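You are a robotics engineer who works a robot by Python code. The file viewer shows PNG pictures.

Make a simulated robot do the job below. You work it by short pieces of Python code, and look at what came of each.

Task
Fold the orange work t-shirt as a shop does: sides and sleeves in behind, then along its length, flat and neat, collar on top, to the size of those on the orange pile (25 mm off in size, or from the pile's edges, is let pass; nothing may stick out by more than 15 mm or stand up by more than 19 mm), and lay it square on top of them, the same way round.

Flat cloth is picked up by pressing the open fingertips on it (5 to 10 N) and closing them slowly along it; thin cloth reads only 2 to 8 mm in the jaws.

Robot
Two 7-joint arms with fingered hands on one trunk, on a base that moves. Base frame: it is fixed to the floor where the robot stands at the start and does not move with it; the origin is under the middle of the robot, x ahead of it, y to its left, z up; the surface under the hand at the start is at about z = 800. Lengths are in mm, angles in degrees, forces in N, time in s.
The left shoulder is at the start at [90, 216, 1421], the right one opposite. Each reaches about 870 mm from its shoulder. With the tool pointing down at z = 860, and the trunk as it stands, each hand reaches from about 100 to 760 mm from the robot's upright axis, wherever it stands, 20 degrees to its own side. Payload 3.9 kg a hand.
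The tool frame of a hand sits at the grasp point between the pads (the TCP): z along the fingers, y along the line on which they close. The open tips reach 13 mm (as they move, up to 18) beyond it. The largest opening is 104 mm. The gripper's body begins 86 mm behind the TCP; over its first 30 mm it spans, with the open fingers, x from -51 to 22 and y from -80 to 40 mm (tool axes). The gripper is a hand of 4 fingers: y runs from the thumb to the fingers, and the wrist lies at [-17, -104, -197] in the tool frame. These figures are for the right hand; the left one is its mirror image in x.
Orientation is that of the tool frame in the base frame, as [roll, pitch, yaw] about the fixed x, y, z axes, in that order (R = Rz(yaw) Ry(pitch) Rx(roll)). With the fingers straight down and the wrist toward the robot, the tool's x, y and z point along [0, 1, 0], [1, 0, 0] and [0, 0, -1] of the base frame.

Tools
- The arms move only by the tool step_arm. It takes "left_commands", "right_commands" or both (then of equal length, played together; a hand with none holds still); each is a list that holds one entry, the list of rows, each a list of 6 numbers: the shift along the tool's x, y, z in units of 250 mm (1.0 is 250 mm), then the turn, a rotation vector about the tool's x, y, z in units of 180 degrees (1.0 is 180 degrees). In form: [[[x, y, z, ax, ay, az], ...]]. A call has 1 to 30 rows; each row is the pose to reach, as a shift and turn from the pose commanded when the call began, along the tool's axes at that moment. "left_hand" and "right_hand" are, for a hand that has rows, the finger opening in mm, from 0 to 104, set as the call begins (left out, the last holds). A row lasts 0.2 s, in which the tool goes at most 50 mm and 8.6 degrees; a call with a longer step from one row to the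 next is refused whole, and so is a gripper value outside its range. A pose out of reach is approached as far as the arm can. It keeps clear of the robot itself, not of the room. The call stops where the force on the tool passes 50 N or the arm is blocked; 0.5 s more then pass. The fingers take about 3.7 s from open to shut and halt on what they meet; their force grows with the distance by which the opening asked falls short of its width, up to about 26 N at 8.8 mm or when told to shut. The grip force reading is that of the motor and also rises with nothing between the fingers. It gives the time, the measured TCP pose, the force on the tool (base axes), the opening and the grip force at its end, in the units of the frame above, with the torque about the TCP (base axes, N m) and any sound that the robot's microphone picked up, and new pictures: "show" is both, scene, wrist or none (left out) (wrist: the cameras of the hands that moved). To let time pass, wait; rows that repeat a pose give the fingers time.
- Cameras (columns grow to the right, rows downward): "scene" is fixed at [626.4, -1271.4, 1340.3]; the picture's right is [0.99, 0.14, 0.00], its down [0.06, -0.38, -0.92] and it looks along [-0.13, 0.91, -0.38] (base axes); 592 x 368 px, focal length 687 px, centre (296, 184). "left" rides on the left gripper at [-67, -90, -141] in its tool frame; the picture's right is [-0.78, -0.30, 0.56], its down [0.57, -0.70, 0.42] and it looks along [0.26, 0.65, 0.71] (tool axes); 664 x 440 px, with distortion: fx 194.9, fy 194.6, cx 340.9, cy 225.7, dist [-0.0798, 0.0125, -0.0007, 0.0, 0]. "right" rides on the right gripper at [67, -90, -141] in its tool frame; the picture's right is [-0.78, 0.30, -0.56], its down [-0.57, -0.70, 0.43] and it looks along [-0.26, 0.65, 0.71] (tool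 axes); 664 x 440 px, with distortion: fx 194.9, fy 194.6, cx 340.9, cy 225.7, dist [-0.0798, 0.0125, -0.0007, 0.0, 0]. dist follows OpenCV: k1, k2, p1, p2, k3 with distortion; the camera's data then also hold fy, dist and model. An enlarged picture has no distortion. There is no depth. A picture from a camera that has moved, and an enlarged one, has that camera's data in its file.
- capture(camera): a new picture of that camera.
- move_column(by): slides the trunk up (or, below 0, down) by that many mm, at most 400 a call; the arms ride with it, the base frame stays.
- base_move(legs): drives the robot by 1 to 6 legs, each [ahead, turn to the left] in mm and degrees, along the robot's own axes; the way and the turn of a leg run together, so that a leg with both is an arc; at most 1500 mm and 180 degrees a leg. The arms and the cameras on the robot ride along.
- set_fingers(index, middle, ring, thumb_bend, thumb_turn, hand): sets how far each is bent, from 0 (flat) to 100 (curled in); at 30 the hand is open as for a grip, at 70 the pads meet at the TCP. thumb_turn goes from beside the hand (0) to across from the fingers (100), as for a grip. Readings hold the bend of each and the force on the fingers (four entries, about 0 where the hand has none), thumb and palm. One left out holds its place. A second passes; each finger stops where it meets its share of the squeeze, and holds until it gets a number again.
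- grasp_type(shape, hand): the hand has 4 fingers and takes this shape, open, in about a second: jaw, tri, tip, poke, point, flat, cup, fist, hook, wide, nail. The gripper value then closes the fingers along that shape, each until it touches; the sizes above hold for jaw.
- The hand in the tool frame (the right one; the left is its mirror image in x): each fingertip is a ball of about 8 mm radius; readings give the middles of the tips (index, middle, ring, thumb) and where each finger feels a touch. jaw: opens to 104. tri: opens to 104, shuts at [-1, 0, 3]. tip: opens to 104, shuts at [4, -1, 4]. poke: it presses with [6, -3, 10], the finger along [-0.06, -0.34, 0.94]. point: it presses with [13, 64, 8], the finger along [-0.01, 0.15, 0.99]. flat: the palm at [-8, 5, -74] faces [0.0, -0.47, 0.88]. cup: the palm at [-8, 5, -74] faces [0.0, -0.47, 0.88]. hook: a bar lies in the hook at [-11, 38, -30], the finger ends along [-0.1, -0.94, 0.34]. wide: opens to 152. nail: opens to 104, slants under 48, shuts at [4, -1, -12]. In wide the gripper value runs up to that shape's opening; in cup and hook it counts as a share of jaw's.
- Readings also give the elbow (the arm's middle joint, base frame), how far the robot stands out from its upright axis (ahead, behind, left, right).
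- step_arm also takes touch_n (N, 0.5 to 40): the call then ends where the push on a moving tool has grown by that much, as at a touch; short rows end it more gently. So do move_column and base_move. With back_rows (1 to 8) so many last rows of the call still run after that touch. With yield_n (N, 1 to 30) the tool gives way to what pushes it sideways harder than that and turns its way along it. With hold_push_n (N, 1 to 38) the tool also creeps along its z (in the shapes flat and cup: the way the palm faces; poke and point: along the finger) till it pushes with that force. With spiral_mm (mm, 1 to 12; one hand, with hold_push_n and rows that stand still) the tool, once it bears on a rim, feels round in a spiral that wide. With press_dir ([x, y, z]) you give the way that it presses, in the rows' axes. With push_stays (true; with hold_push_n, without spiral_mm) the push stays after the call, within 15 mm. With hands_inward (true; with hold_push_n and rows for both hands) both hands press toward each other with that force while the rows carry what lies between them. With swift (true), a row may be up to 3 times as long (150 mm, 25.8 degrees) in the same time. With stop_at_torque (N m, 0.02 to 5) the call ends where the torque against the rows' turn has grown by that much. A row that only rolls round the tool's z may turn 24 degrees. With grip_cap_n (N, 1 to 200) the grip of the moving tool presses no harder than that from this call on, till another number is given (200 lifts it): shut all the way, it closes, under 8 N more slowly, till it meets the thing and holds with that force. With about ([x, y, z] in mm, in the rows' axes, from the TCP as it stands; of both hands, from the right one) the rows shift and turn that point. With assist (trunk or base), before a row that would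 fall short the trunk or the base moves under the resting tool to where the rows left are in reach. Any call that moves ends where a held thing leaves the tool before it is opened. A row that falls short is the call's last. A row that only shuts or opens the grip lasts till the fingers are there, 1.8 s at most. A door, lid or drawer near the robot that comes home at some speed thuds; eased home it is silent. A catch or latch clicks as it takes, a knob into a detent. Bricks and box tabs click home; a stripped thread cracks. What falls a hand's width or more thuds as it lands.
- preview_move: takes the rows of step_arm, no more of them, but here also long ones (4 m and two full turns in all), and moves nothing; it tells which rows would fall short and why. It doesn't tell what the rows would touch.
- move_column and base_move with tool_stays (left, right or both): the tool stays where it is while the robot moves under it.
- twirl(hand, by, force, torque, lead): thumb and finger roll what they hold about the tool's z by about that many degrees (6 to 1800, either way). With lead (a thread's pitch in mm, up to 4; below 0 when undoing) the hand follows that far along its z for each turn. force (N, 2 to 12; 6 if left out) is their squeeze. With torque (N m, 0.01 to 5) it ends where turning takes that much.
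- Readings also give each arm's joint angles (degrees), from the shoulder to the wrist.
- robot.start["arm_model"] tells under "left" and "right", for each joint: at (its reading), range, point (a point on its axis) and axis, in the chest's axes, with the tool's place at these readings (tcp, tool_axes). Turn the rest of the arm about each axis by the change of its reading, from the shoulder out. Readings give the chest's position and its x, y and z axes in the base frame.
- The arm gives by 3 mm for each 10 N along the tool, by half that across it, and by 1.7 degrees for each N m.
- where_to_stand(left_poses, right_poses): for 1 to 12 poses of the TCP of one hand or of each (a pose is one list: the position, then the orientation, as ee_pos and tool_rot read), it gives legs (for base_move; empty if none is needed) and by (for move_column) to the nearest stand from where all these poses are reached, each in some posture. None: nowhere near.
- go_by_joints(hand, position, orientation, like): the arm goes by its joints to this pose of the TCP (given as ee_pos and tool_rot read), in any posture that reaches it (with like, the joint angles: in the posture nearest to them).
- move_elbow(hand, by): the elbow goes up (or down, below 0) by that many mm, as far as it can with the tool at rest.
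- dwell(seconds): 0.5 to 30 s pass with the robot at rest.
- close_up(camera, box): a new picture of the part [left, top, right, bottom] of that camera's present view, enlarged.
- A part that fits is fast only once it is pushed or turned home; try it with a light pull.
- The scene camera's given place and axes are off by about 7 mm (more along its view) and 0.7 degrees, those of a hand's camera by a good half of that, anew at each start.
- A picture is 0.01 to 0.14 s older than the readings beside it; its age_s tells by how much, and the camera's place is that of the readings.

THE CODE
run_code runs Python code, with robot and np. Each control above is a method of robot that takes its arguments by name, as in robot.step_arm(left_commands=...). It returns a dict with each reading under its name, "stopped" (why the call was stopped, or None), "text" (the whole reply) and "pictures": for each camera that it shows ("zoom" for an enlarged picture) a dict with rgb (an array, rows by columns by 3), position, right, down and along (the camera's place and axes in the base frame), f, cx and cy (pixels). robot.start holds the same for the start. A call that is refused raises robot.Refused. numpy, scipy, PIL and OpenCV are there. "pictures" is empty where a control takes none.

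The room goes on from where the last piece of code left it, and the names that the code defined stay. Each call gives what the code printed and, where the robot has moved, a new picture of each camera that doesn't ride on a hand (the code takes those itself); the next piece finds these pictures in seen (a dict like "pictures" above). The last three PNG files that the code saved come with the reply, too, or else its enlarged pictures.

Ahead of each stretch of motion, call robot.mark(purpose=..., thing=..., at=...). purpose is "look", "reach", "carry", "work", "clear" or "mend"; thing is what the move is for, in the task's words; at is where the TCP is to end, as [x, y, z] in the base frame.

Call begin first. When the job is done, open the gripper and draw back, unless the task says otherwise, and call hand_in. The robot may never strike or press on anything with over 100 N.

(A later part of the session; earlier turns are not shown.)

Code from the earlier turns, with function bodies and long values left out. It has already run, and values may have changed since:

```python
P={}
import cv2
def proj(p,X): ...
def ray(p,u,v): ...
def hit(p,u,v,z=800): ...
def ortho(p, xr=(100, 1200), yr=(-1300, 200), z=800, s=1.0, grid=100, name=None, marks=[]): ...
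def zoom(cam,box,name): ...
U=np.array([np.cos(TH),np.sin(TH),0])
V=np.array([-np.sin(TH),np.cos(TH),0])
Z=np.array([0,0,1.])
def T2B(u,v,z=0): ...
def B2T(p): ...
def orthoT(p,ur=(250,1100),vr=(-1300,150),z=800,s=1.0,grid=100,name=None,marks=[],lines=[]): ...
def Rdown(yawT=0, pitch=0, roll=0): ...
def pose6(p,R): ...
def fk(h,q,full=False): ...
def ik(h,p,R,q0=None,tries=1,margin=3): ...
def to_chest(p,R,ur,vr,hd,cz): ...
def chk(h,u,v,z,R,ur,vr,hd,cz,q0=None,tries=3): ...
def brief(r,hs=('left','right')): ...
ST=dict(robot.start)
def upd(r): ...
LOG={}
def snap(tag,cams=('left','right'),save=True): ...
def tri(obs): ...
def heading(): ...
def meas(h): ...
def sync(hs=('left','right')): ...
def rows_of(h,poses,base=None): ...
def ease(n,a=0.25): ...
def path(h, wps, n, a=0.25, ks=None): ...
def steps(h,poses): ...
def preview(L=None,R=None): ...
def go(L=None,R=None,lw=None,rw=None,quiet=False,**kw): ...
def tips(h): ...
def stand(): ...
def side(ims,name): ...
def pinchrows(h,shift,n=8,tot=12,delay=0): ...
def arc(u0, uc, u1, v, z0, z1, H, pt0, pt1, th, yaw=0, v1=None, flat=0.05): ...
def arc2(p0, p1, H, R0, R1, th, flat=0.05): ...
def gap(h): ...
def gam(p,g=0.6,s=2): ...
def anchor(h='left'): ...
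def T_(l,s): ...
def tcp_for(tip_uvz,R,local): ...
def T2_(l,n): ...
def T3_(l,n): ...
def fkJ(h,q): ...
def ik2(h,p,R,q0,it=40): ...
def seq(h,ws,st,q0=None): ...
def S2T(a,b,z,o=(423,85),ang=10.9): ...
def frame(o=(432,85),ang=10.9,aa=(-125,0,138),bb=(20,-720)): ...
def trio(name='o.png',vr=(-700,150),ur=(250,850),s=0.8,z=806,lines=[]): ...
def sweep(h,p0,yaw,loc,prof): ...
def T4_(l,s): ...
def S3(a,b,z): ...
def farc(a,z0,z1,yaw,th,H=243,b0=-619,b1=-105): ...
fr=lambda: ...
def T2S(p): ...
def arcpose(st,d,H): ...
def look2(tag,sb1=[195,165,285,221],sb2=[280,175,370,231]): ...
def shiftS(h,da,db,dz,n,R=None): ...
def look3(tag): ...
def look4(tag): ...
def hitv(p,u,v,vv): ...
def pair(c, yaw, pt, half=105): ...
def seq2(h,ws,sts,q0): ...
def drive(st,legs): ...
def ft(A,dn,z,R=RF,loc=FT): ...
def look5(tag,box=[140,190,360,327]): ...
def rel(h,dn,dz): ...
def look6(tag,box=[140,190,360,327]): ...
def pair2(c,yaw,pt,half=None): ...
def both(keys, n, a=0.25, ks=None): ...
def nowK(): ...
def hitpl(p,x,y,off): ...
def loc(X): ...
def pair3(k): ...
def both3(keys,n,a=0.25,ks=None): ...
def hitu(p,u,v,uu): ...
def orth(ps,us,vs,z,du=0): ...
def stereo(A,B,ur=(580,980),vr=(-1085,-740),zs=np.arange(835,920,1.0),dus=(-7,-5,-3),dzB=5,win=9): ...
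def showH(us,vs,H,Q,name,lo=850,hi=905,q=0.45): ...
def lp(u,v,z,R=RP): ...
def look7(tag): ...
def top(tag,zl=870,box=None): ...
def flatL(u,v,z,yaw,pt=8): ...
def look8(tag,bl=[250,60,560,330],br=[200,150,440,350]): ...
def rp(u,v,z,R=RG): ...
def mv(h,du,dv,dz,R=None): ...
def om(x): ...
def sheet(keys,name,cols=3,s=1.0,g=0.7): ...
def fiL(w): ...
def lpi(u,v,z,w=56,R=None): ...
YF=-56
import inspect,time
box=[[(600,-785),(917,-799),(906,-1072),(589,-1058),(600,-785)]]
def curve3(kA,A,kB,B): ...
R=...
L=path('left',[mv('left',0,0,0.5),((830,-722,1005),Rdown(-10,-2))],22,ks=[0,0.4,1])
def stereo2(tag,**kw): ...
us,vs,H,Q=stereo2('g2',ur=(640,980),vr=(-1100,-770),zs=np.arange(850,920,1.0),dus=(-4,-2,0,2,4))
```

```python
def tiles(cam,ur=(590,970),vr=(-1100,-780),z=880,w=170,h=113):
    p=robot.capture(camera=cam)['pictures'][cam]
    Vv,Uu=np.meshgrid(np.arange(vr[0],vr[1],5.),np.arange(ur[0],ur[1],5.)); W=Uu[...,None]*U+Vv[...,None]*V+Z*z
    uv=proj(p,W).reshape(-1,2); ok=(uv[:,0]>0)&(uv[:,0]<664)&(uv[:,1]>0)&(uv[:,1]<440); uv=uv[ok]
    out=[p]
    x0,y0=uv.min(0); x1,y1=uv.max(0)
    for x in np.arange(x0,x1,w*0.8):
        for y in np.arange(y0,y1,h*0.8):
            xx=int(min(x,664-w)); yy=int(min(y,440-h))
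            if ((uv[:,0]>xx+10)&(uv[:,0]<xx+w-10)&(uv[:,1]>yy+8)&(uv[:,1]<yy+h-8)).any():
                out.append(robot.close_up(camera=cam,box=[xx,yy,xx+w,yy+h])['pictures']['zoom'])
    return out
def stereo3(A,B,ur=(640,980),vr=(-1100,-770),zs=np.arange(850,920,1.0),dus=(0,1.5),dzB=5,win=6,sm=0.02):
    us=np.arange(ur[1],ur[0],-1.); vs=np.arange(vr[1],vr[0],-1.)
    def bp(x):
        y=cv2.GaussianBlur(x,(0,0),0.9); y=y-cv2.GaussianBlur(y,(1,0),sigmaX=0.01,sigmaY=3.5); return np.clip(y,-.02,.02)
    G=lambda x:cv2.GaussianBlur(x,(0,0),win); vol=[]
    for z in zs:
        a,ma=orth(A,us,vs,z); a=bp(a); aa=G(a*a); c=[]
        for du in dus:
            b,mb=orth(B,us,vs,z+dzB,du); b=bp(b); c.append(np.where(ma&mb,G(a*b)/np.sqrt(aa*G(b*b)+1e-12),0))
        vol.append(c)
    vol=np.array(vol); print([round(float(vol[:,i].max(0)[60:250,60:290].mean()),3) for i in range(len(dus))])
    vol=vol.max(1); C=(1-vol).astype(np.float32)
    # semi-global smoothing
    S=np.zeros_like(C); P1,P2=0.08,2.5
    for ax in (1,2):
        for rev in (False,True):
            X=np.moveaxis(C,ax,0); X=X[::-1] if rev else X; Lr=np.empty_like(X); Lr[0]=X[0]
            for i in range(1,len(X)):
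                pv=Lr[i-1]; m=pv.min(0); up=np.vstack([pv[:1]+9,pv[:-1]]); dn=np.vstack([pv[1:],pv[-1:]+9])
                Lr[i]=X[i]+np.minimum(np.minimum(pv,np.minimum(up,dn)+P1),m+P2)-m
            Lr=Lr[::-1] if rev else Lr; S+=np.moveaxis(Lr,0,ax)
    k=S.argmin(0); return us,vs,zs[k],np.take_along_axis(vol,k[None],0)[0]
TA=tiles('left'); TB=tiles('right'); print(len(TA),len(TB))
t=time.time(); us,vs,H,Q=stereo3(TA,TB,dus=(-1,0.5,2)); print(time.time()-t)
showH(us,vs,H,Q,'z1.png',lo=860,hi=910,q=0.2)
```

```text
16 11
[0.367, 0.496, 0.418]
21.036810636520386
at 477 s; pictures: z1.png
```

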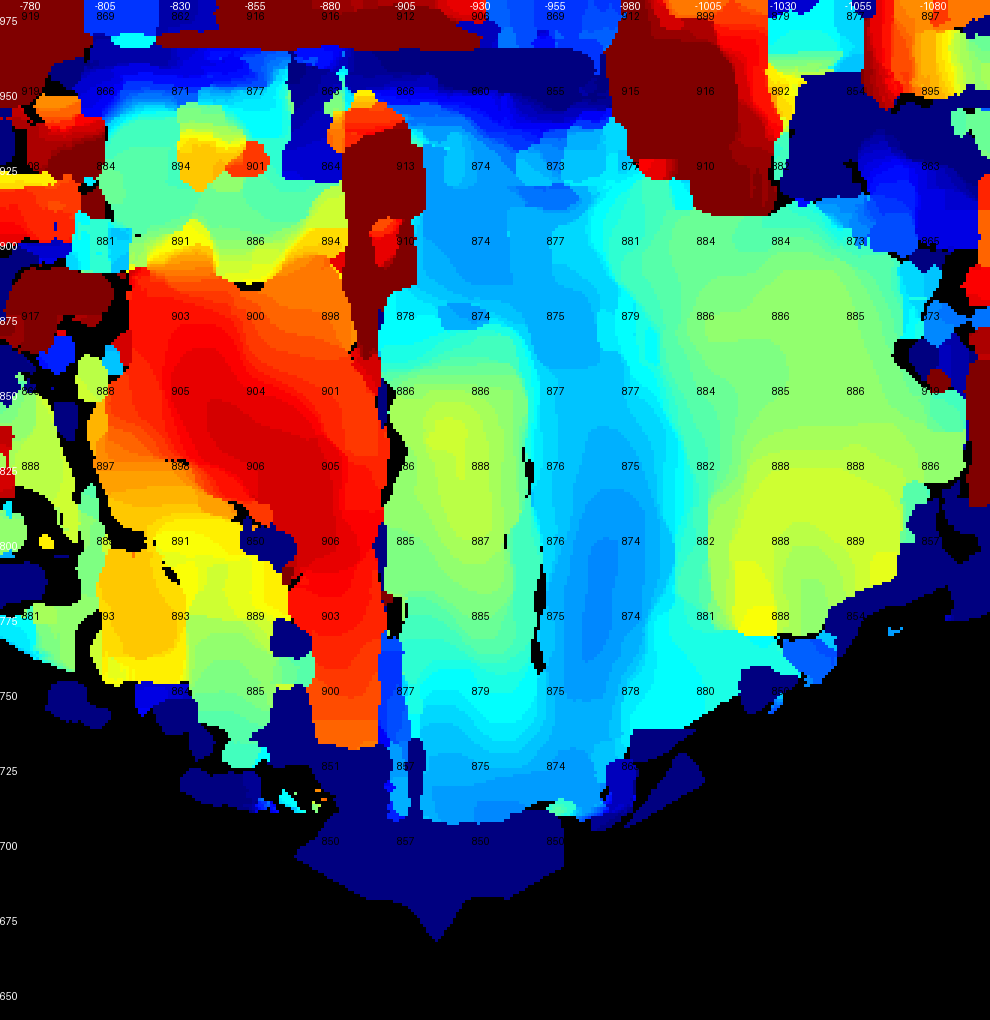

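```python
robot.mark(purpose='work',thing='orange work t-shirt: pat it flat',at=list(map(float,T2B(*flatL(865,-905,878,YF,27)[0]))))
L=path('left',[flatL(885,-830,985,-38,16),flatL(865,-903,925,YF,27)],12)
preview(L)
r=go(L)
L=path('left',[flatL(865,-903,868,YF,27)],12,a=0.1)
preview(L)
r=go(L,touch_n=8)
print(tips('left'))
look8('g3',bl=[250,60,560,330],br=[20,40,320,300])
orthoT(P['right'],ur=(540,1020),vr=(-1130,-730),z=885,s=2.2,grid=25,lines=box,name='z1.png')
```

```text
L steps [27.7  6. ]
every row is in reach
left fingertips at the last pose, as now bent (base frame): [[564.0, -1097.0, 926.0], [594.0, -1100.0, 926.0], [618.0, -1081.0, 926.0], [526.0, -1063.0, 927.0]]
t 479.7 stopped None robot [-54.0, -933.5, -3.3] chest z 1231.7
  left uvz [ 808.  -837.4  859.6] rot [152.9, 0.0, 18.5] F [0.5, -0.3, 0.0] w 96.0 g 0.2 q [30.3, 12.2, -21.5, 59.5, -96.0, 49.5, 104.3]
  >> ["left joints allow a turn about the tool's z of: [60.0, -50.0]"]
L steps [5.3 0. ]
every row is in reach
left fingertips at the last pose, as now bent (base frame): [[564.0, -1097.0, 869.0], [594.0, -1100.0, 869.0], [618.0, -1081.0, 869.0], [526.0, -1063.0, 870.0]]
t 482.5 stopped None robot [-54.0, -933.5, -3.3] chest z 1232.3
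  left uvz [ 808.2 -838.3  807. ] rot [152.7, 0.0, 18.6] F [0.8, -0.3, 6.1] w 0.0 g 0.0 q [31.0, 9.5, -23.5, 48.4, -87.8, 46.1, 91.7]
  >> ["left joints allow a turn about the tool's z of: [40.0, -30.0]"]
[[ 835.3 -907.8  873.1]
 [ 865.4 -902.7  873.3]
 [ 882.5 -879.5  872.6]
 [ 789.1 -883.8  874.4]]
at 483 s; pictures: scene, a.png, z2.png, z1.png
```

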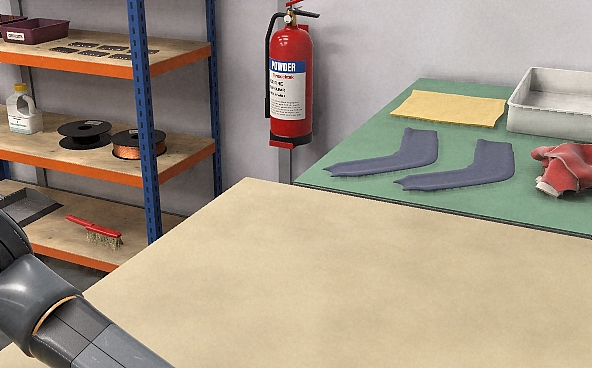

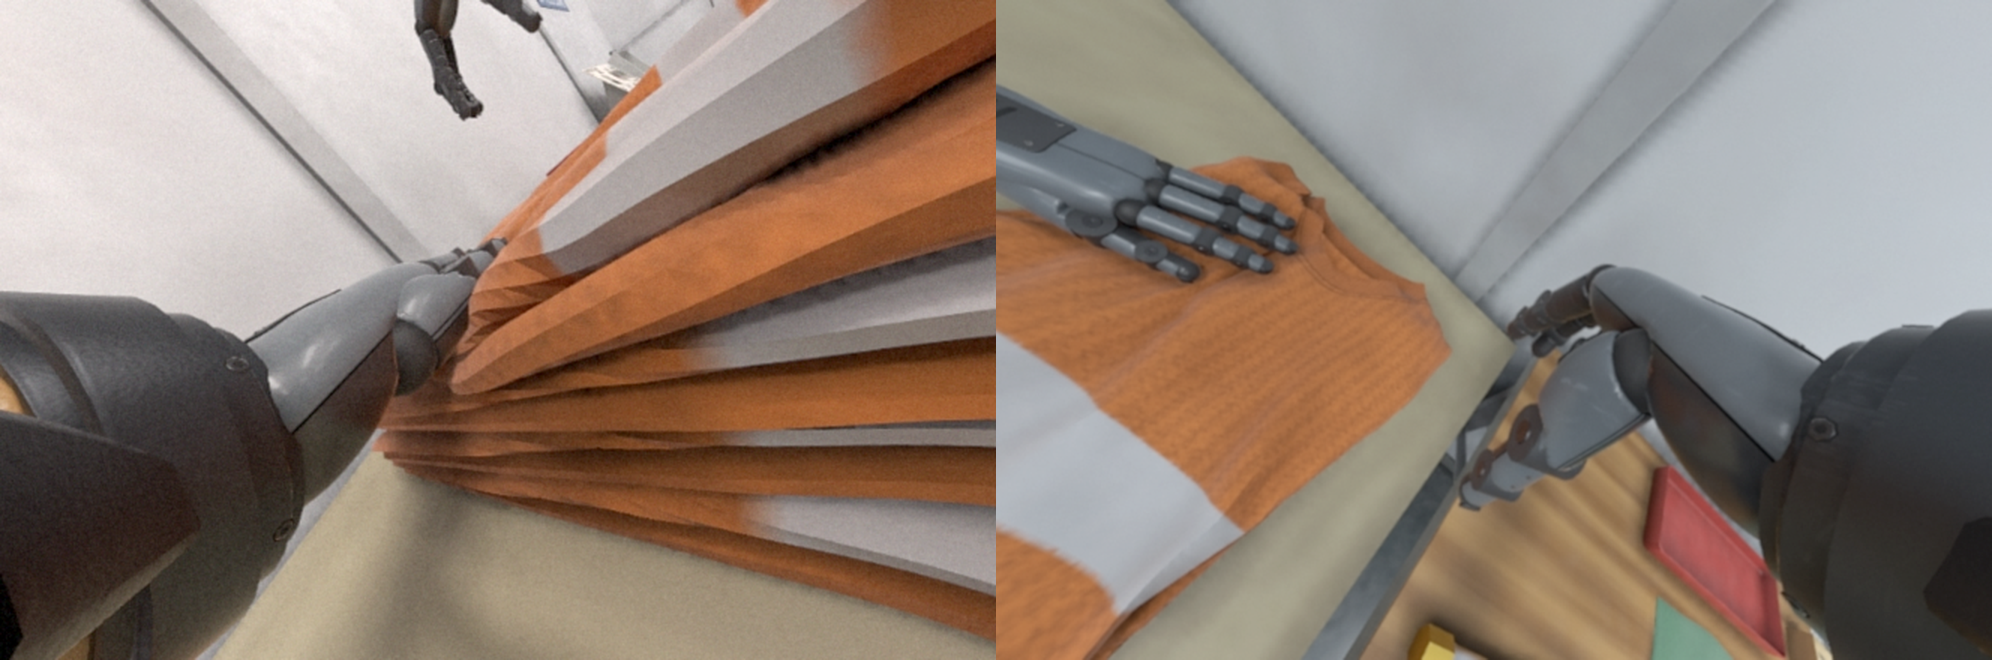

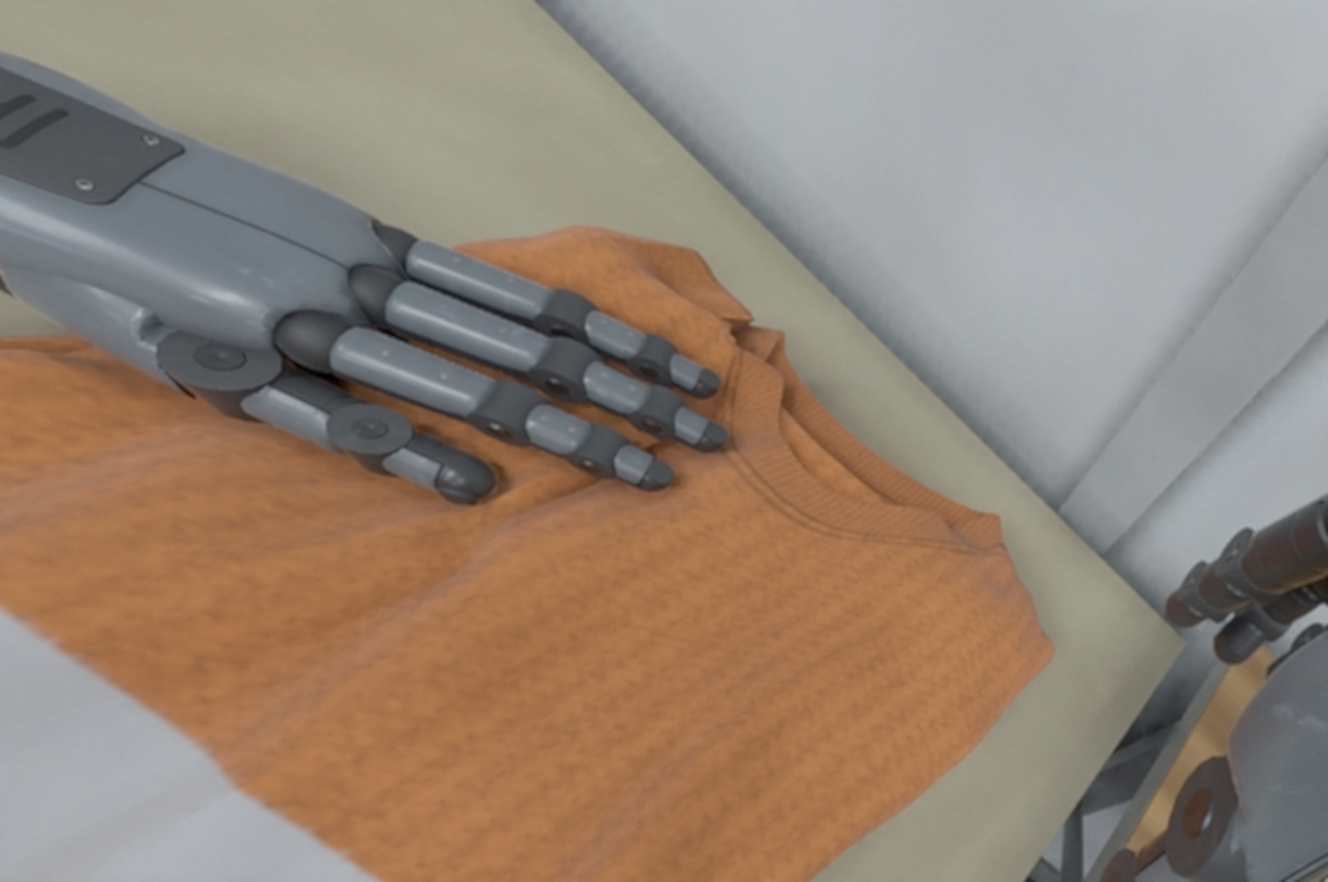

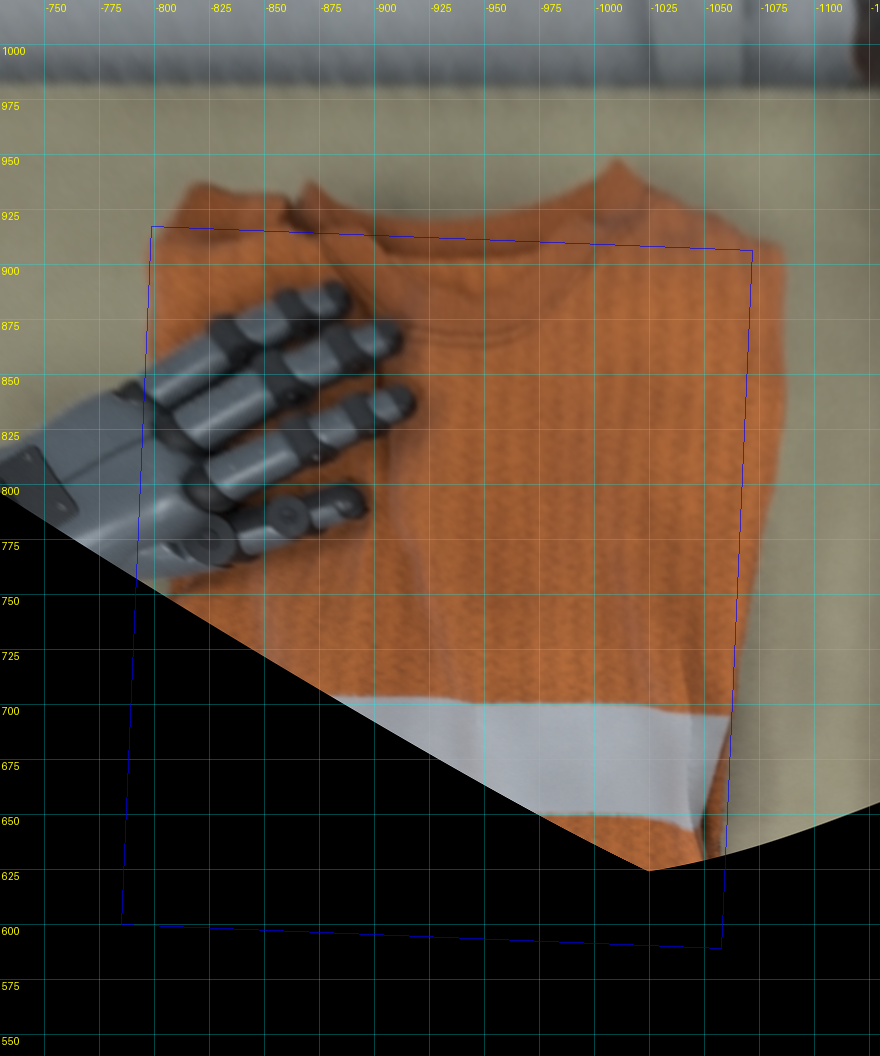

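```python
FLr=(-11,106,-19)
def flatR(u,v,z,yaw,pt=8): R=Rdown(yaw,pt); return (tcp_for((u,v,z),R,FLr),R)
def bodypts(h,pose):
    p,R=pose; s=1 if h=='right' else -1
    return {n:B2T(p+R@np.array([x*s,y,z])).round() for n,(x,y,z) in dict(cam=(67,-90,-141),wrist=(-17,-104,-197),idx=(19,97,-19),mid=(-11,106,-19),ring=(-40,96,-19),thumb=(43,55,-40)).items()}
YR=42
R=path('right',[flatR(895,-1075,975,28,10),flatR(882,-1046,912,YR,19)],10)
preview(None,R); print(bodypts('right',R[-1]))
p,Rm=flatR(882,-1046,880,YR,19); print(bodypts('right',(T2B(*p),Rm)))
print(B2T(ST['right_elbow']).round())
print(tri([('c5_left',803/1.5,65/1.5),('g2_right',(1432-996)/1.5,635/1.5)]))
```

```text
R steps [24.   5.1]
every row is in reach
right fingertips at the last pose, as now bent (base frame): [[523.0, -1241.0, 874.0], [532.0, -1262.0, 875.0], [541.0, -1283.0, 878.0], [437.0, -1297.0, 841.0]]
{'cam': array([  663., -1139.,   964.]), 'wrist': array([  695., -1222.,  1012.]), 'idx': array([  856., -1029.,   909.]), 'mid': array([  882., -1046.,   912.]), 'ring': array([  894., -1074.,   909.]), 'thumb': array([  805., -1043.,   915.])}
{'cam': array([  663., -1139.,   932.]), 'wrist': array([  695., -1222.,   980.]), 'idx': array([  856., -1029.,   877.]), 'mid': array([  882., -1046.,   880.]), 'ring': array([  894., -1074.,   877.]), 'thumb': array([  805., -1043.,   883.])}
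[  465. -1204.  1001.]
(array([  700.6, -1222.8,   874.3]), [3.2, 3.2])
at 483 s; pictures: scene
```

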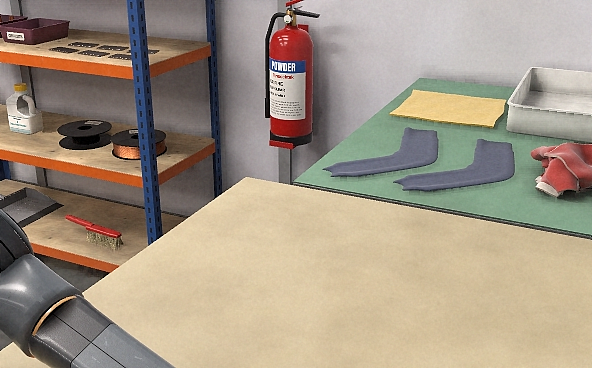

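```python
robot.mark(purpose='work',thing='orange work t-shirt: smooth the right shoulder inward',at=list(map(float,T2B(*flatR(880,-1022,880,YR,19)[0]))))
r=upd(robot.grasp_type(shape='flat',hand='right'))
R=path('right',[flatR(895,-1070,975,28,10),flatR(880,-1038,910,YR,19)],10)
r=go(None,R)
print(tips('right'))
look8('g4',br=[60,150,400,376])
orthoT(P['right'],ur=(640,980),vr=(-1130,-900),z=885,s=3,grid=25,lines=box,name='z1.png')
```

```text
t 486.8 stopped None robot [-54.0, -933.5, -3.3] chest z 1232.3
  right uvz [  801.4 -1093.    859.9] rot [161.3, 0.3, 116.5] F [0.3, -0.4, -0.2] w 0.0 g 0.1 q [0.8, 13.6, 23.3, 91.3, -121.5, 64.4, 119.5]
  >> ["right joints allow a turn about the tool's z of: [50.0, -360.0]"]
[[  850.7 -1026.6   909.6]
 [  878.2 -1039.    912.4]
 [  889.4 -1065.5   913.9]
 [  801.7 -1036.4   922.1]]
at 487 s; pictures: scene, a.png, z2.png, z1.png
```

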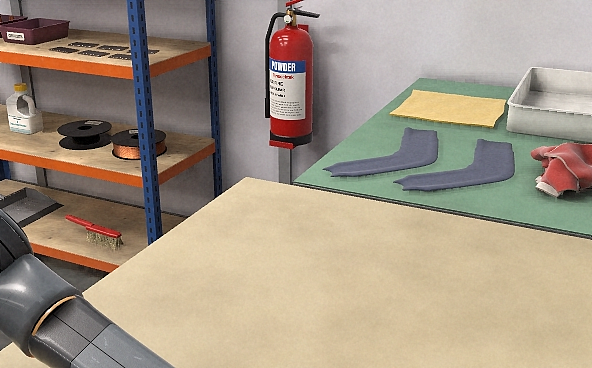

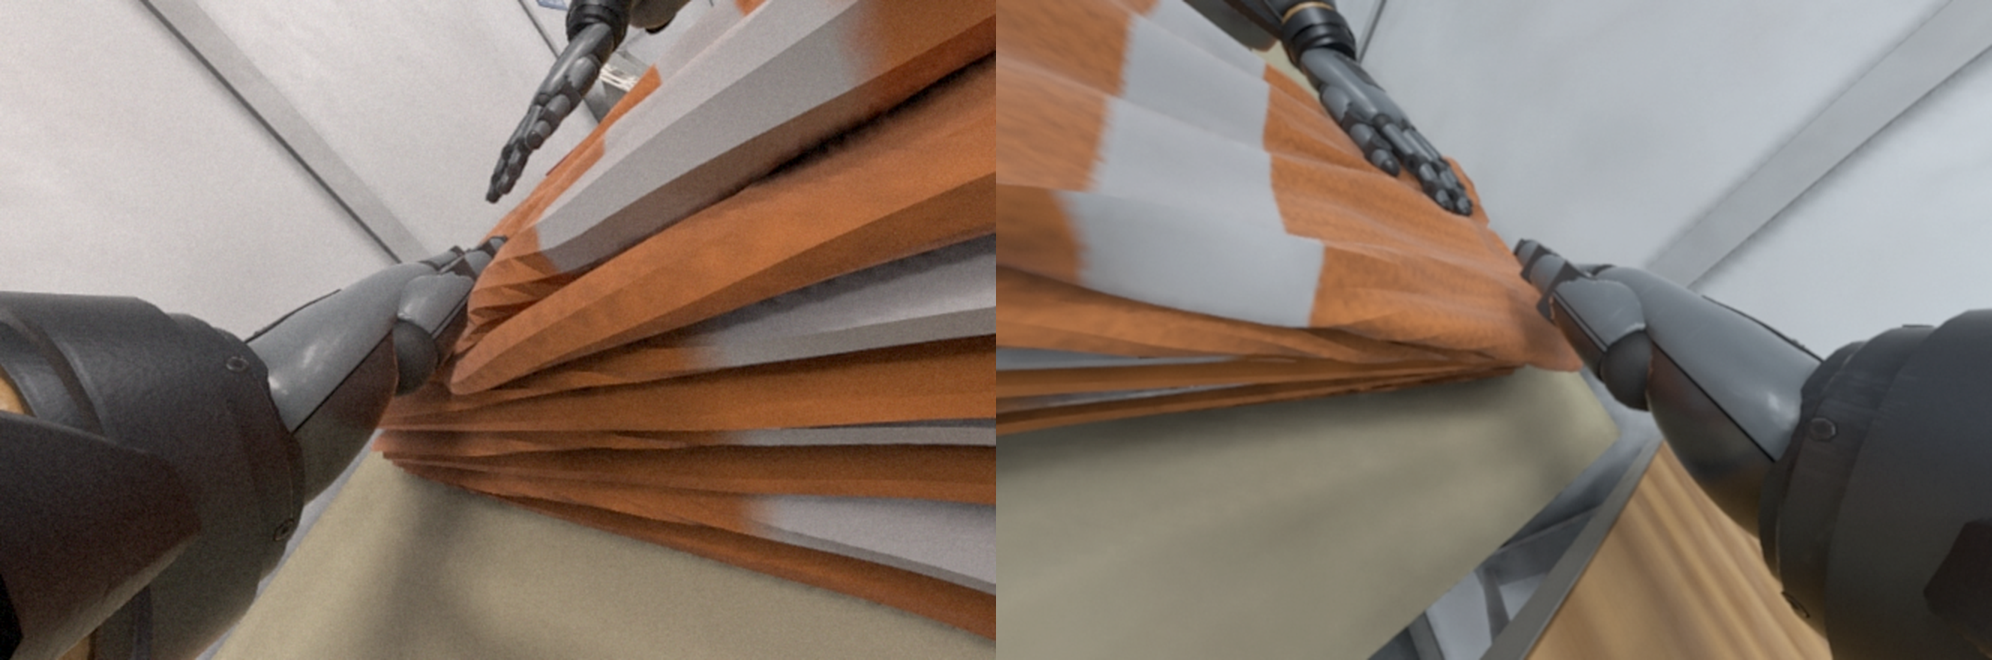

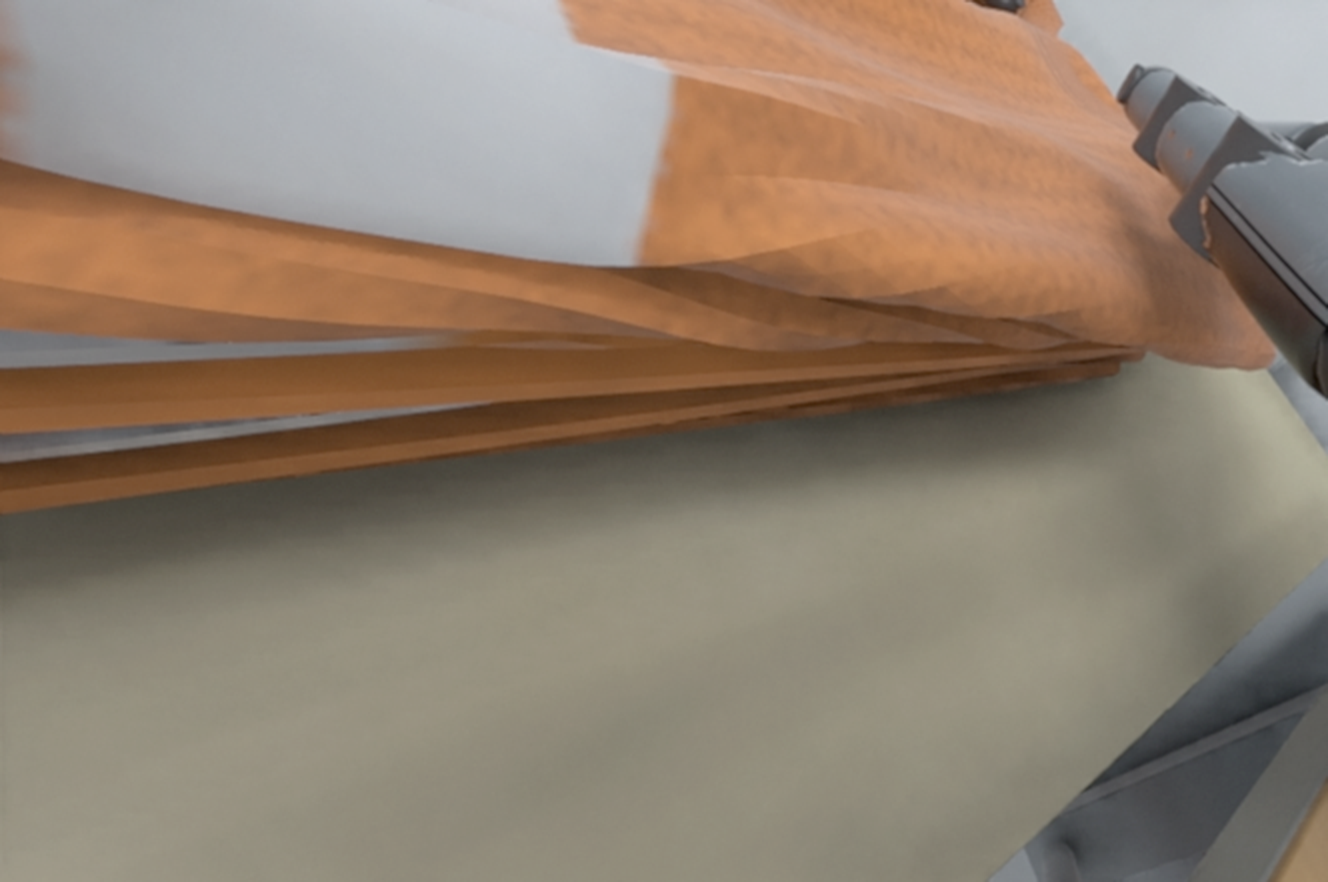

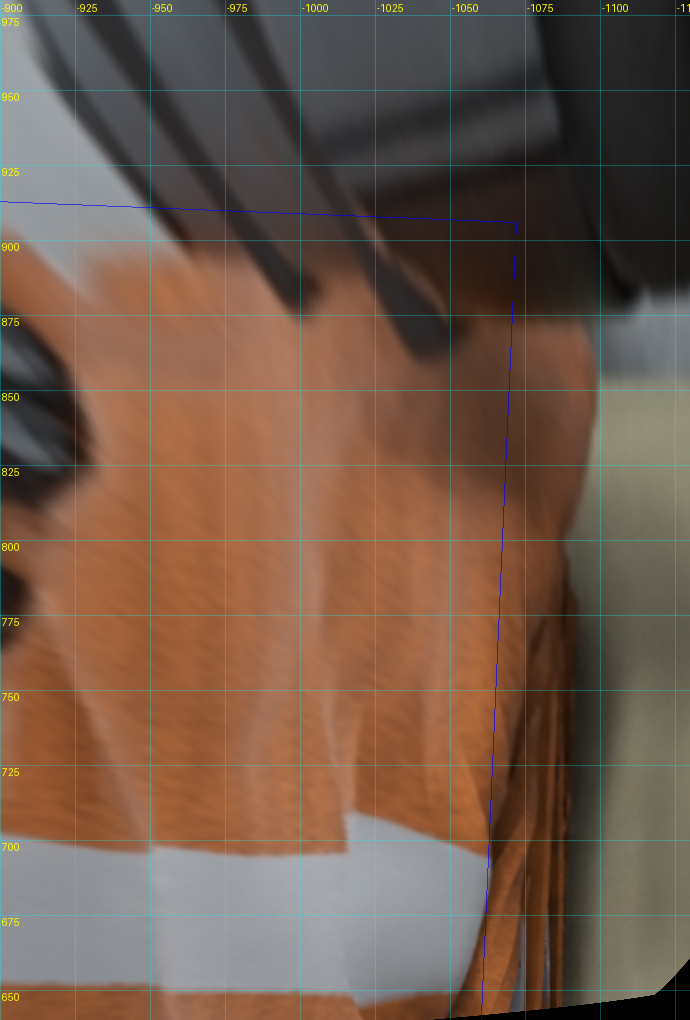

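```python
R=path('right',[flatR(880,-1036,893,YR,19),flatR(880,-1030,880,YR,19),flatR(880,-1029,872,YR,19)],9,a=0.1)
r=go(None,R,touch_n=2)
print(tips('right'))
look8('g5',br=[200,150,440,310])
orthoT(P['right'],ur=(640,980),vr=(-1130,-900),z=875,s=3,grid=25,lines=box,name='z1.png')
```

```text
t 489.2 stopped stopped in row 9 (right hand): the force on the tool changed by as much as was asked; the commanded pose now lies on the row's line, as far along as the tool got robot [-54.0, -933.5, -3.3] chest z 1231.4
  right uvz [  801.2 -1085.2   828.3] rot [160.8, 0.3, 116.3] F [-0.2, -0.6, 0.9] w 0.0 g 0.2 q [-0.4, 13.9, 20.1, 87.2, -118.8, 58.8, 116.1]
  >> ["right joints allow a turn about the tool's z of: [50.0, -360.0]", "stopped in row 9 (right hand): the force on the tool changed by as much as was asked; the commanded pose now lies on the row's line, as far along as the tool got"]
[[  851.8 -1017.    884.9]
 [  877.9 -1031.6   882.2]
 [  889.  -1058.3   883.1]
 [  801.3 -1029.    890.8]]
at 490 s; pictures: scene, a.png, z2.png, z1.png
```

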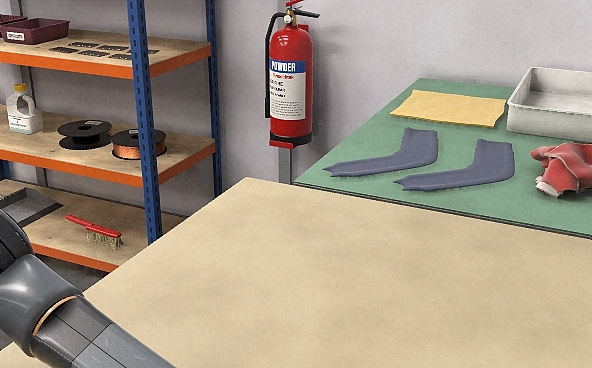

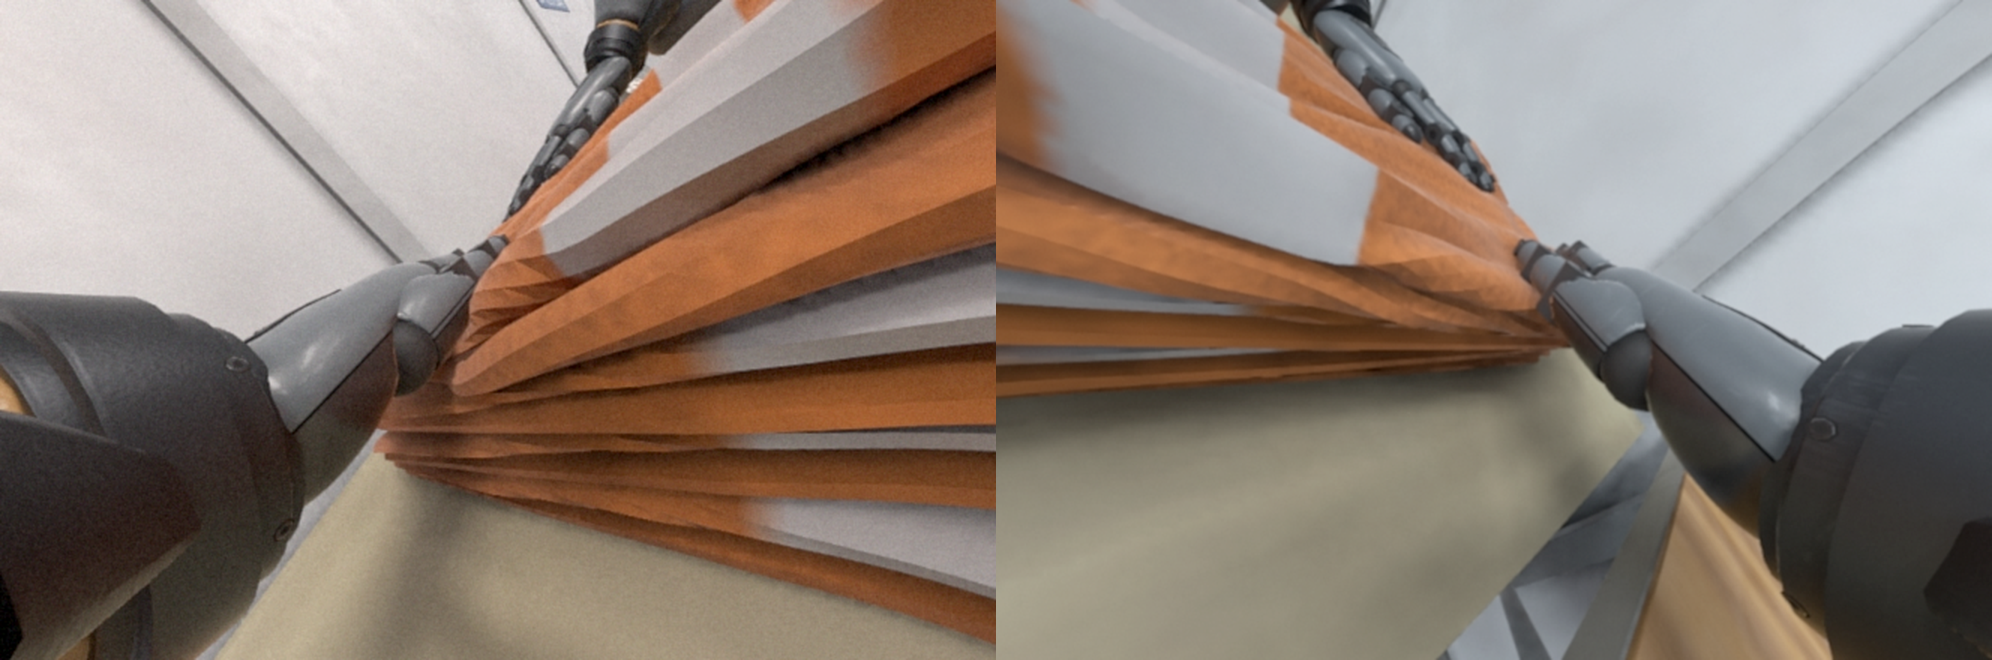

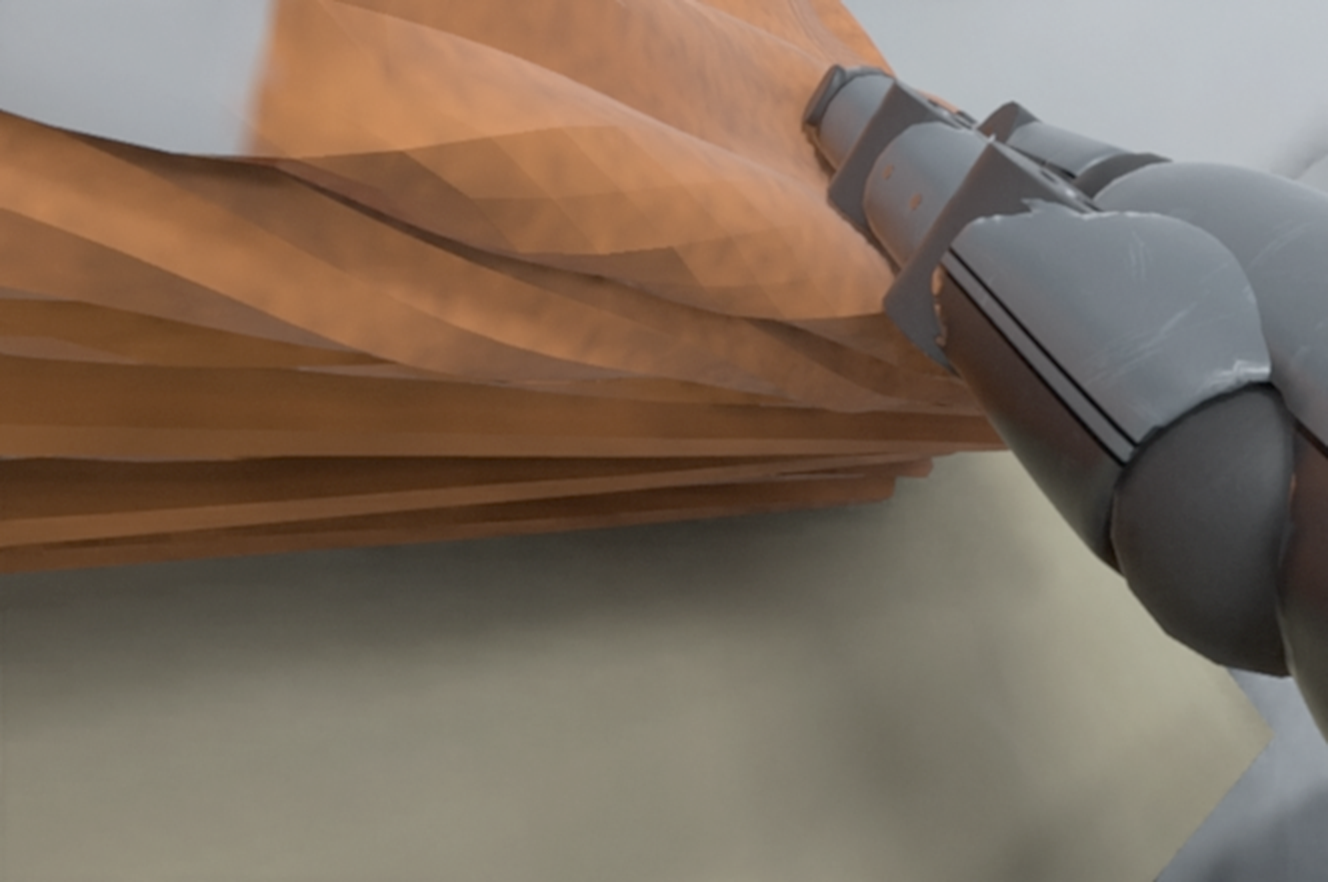

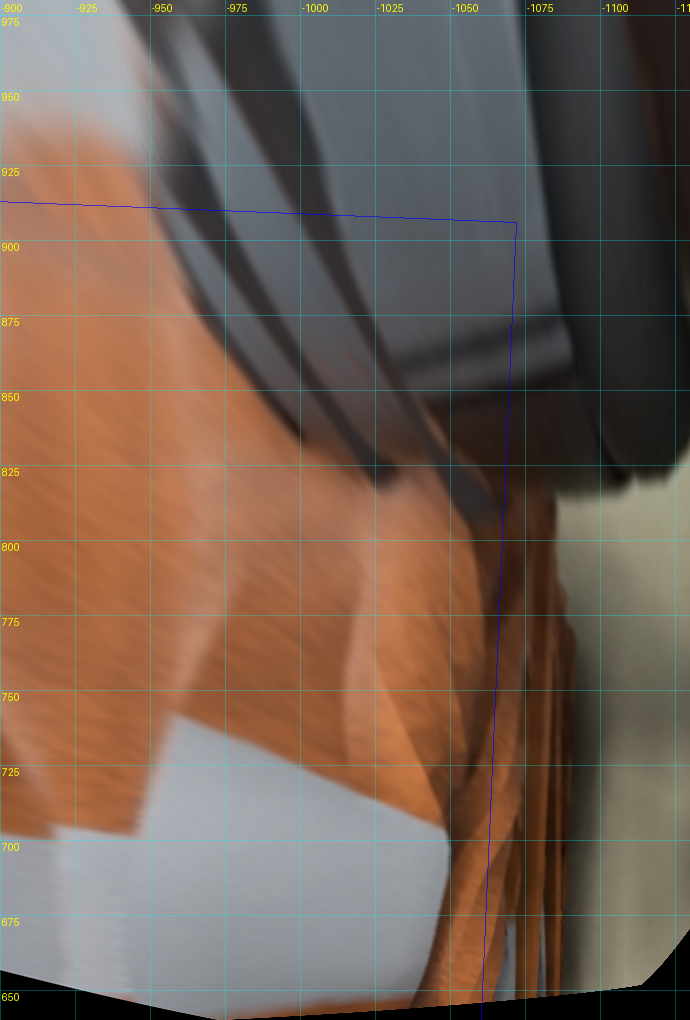

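```python
sync()
L=path('left',[mv('left',0,0.5,7),mv('left',0,10,8)],9,ks=[0,0.3,1])
R=path('right',[mv('right',0,0.3,-1),mv('right',0,13,-1)],9,ks=[0,0.3,1])
r=go(L,R)
print(tips('left'),tips('right'))
look8('g6',br=[200,150,440,310])
```

```text
t 492.8 stopped None robot [-54.0, -933.5, -3.3] chest z 1231.7
  left uvz [ 808.3 -829.1  814.3] rot [152.8, 0.0, 18.6] F [0.2, -1.0, 0.3] w 96.0 g 0.1 q [30.8, 11.2, -23.7, 50.5, -87.9, 46.9, 93.5]
  right uvz [  801.7 -1071.3   827.1] rot [160.9, 0.3, 116.3] F [-0.2, -1.2, 0.6] w 96.0 g 0.2 q [-0.3, 13.0, 18.9, 87.9, -120.2, 58.0, 117.4]
  >> ["left joints allow a turn about the tool's z of: [40.0, -30.0]", "right joints allow a turn about the tool's z of: [40.0, -360.0]"]
[[ 835.2 -899.   880.6]
 [ 864.8 -893.2  880.5]
 [ 882.6 -868.9  879.6]
 [ 793.3 -874.7  882.2]] [[  852.9 -1004.1   881.1]
 [  878.4 -1017.7   880.8]
 [  889.5 -1044.3   881.7]
 [  801.8 -1015.    889.5]]
at 493 s; pictures: scene, a.png, z1.png, z2.png
```

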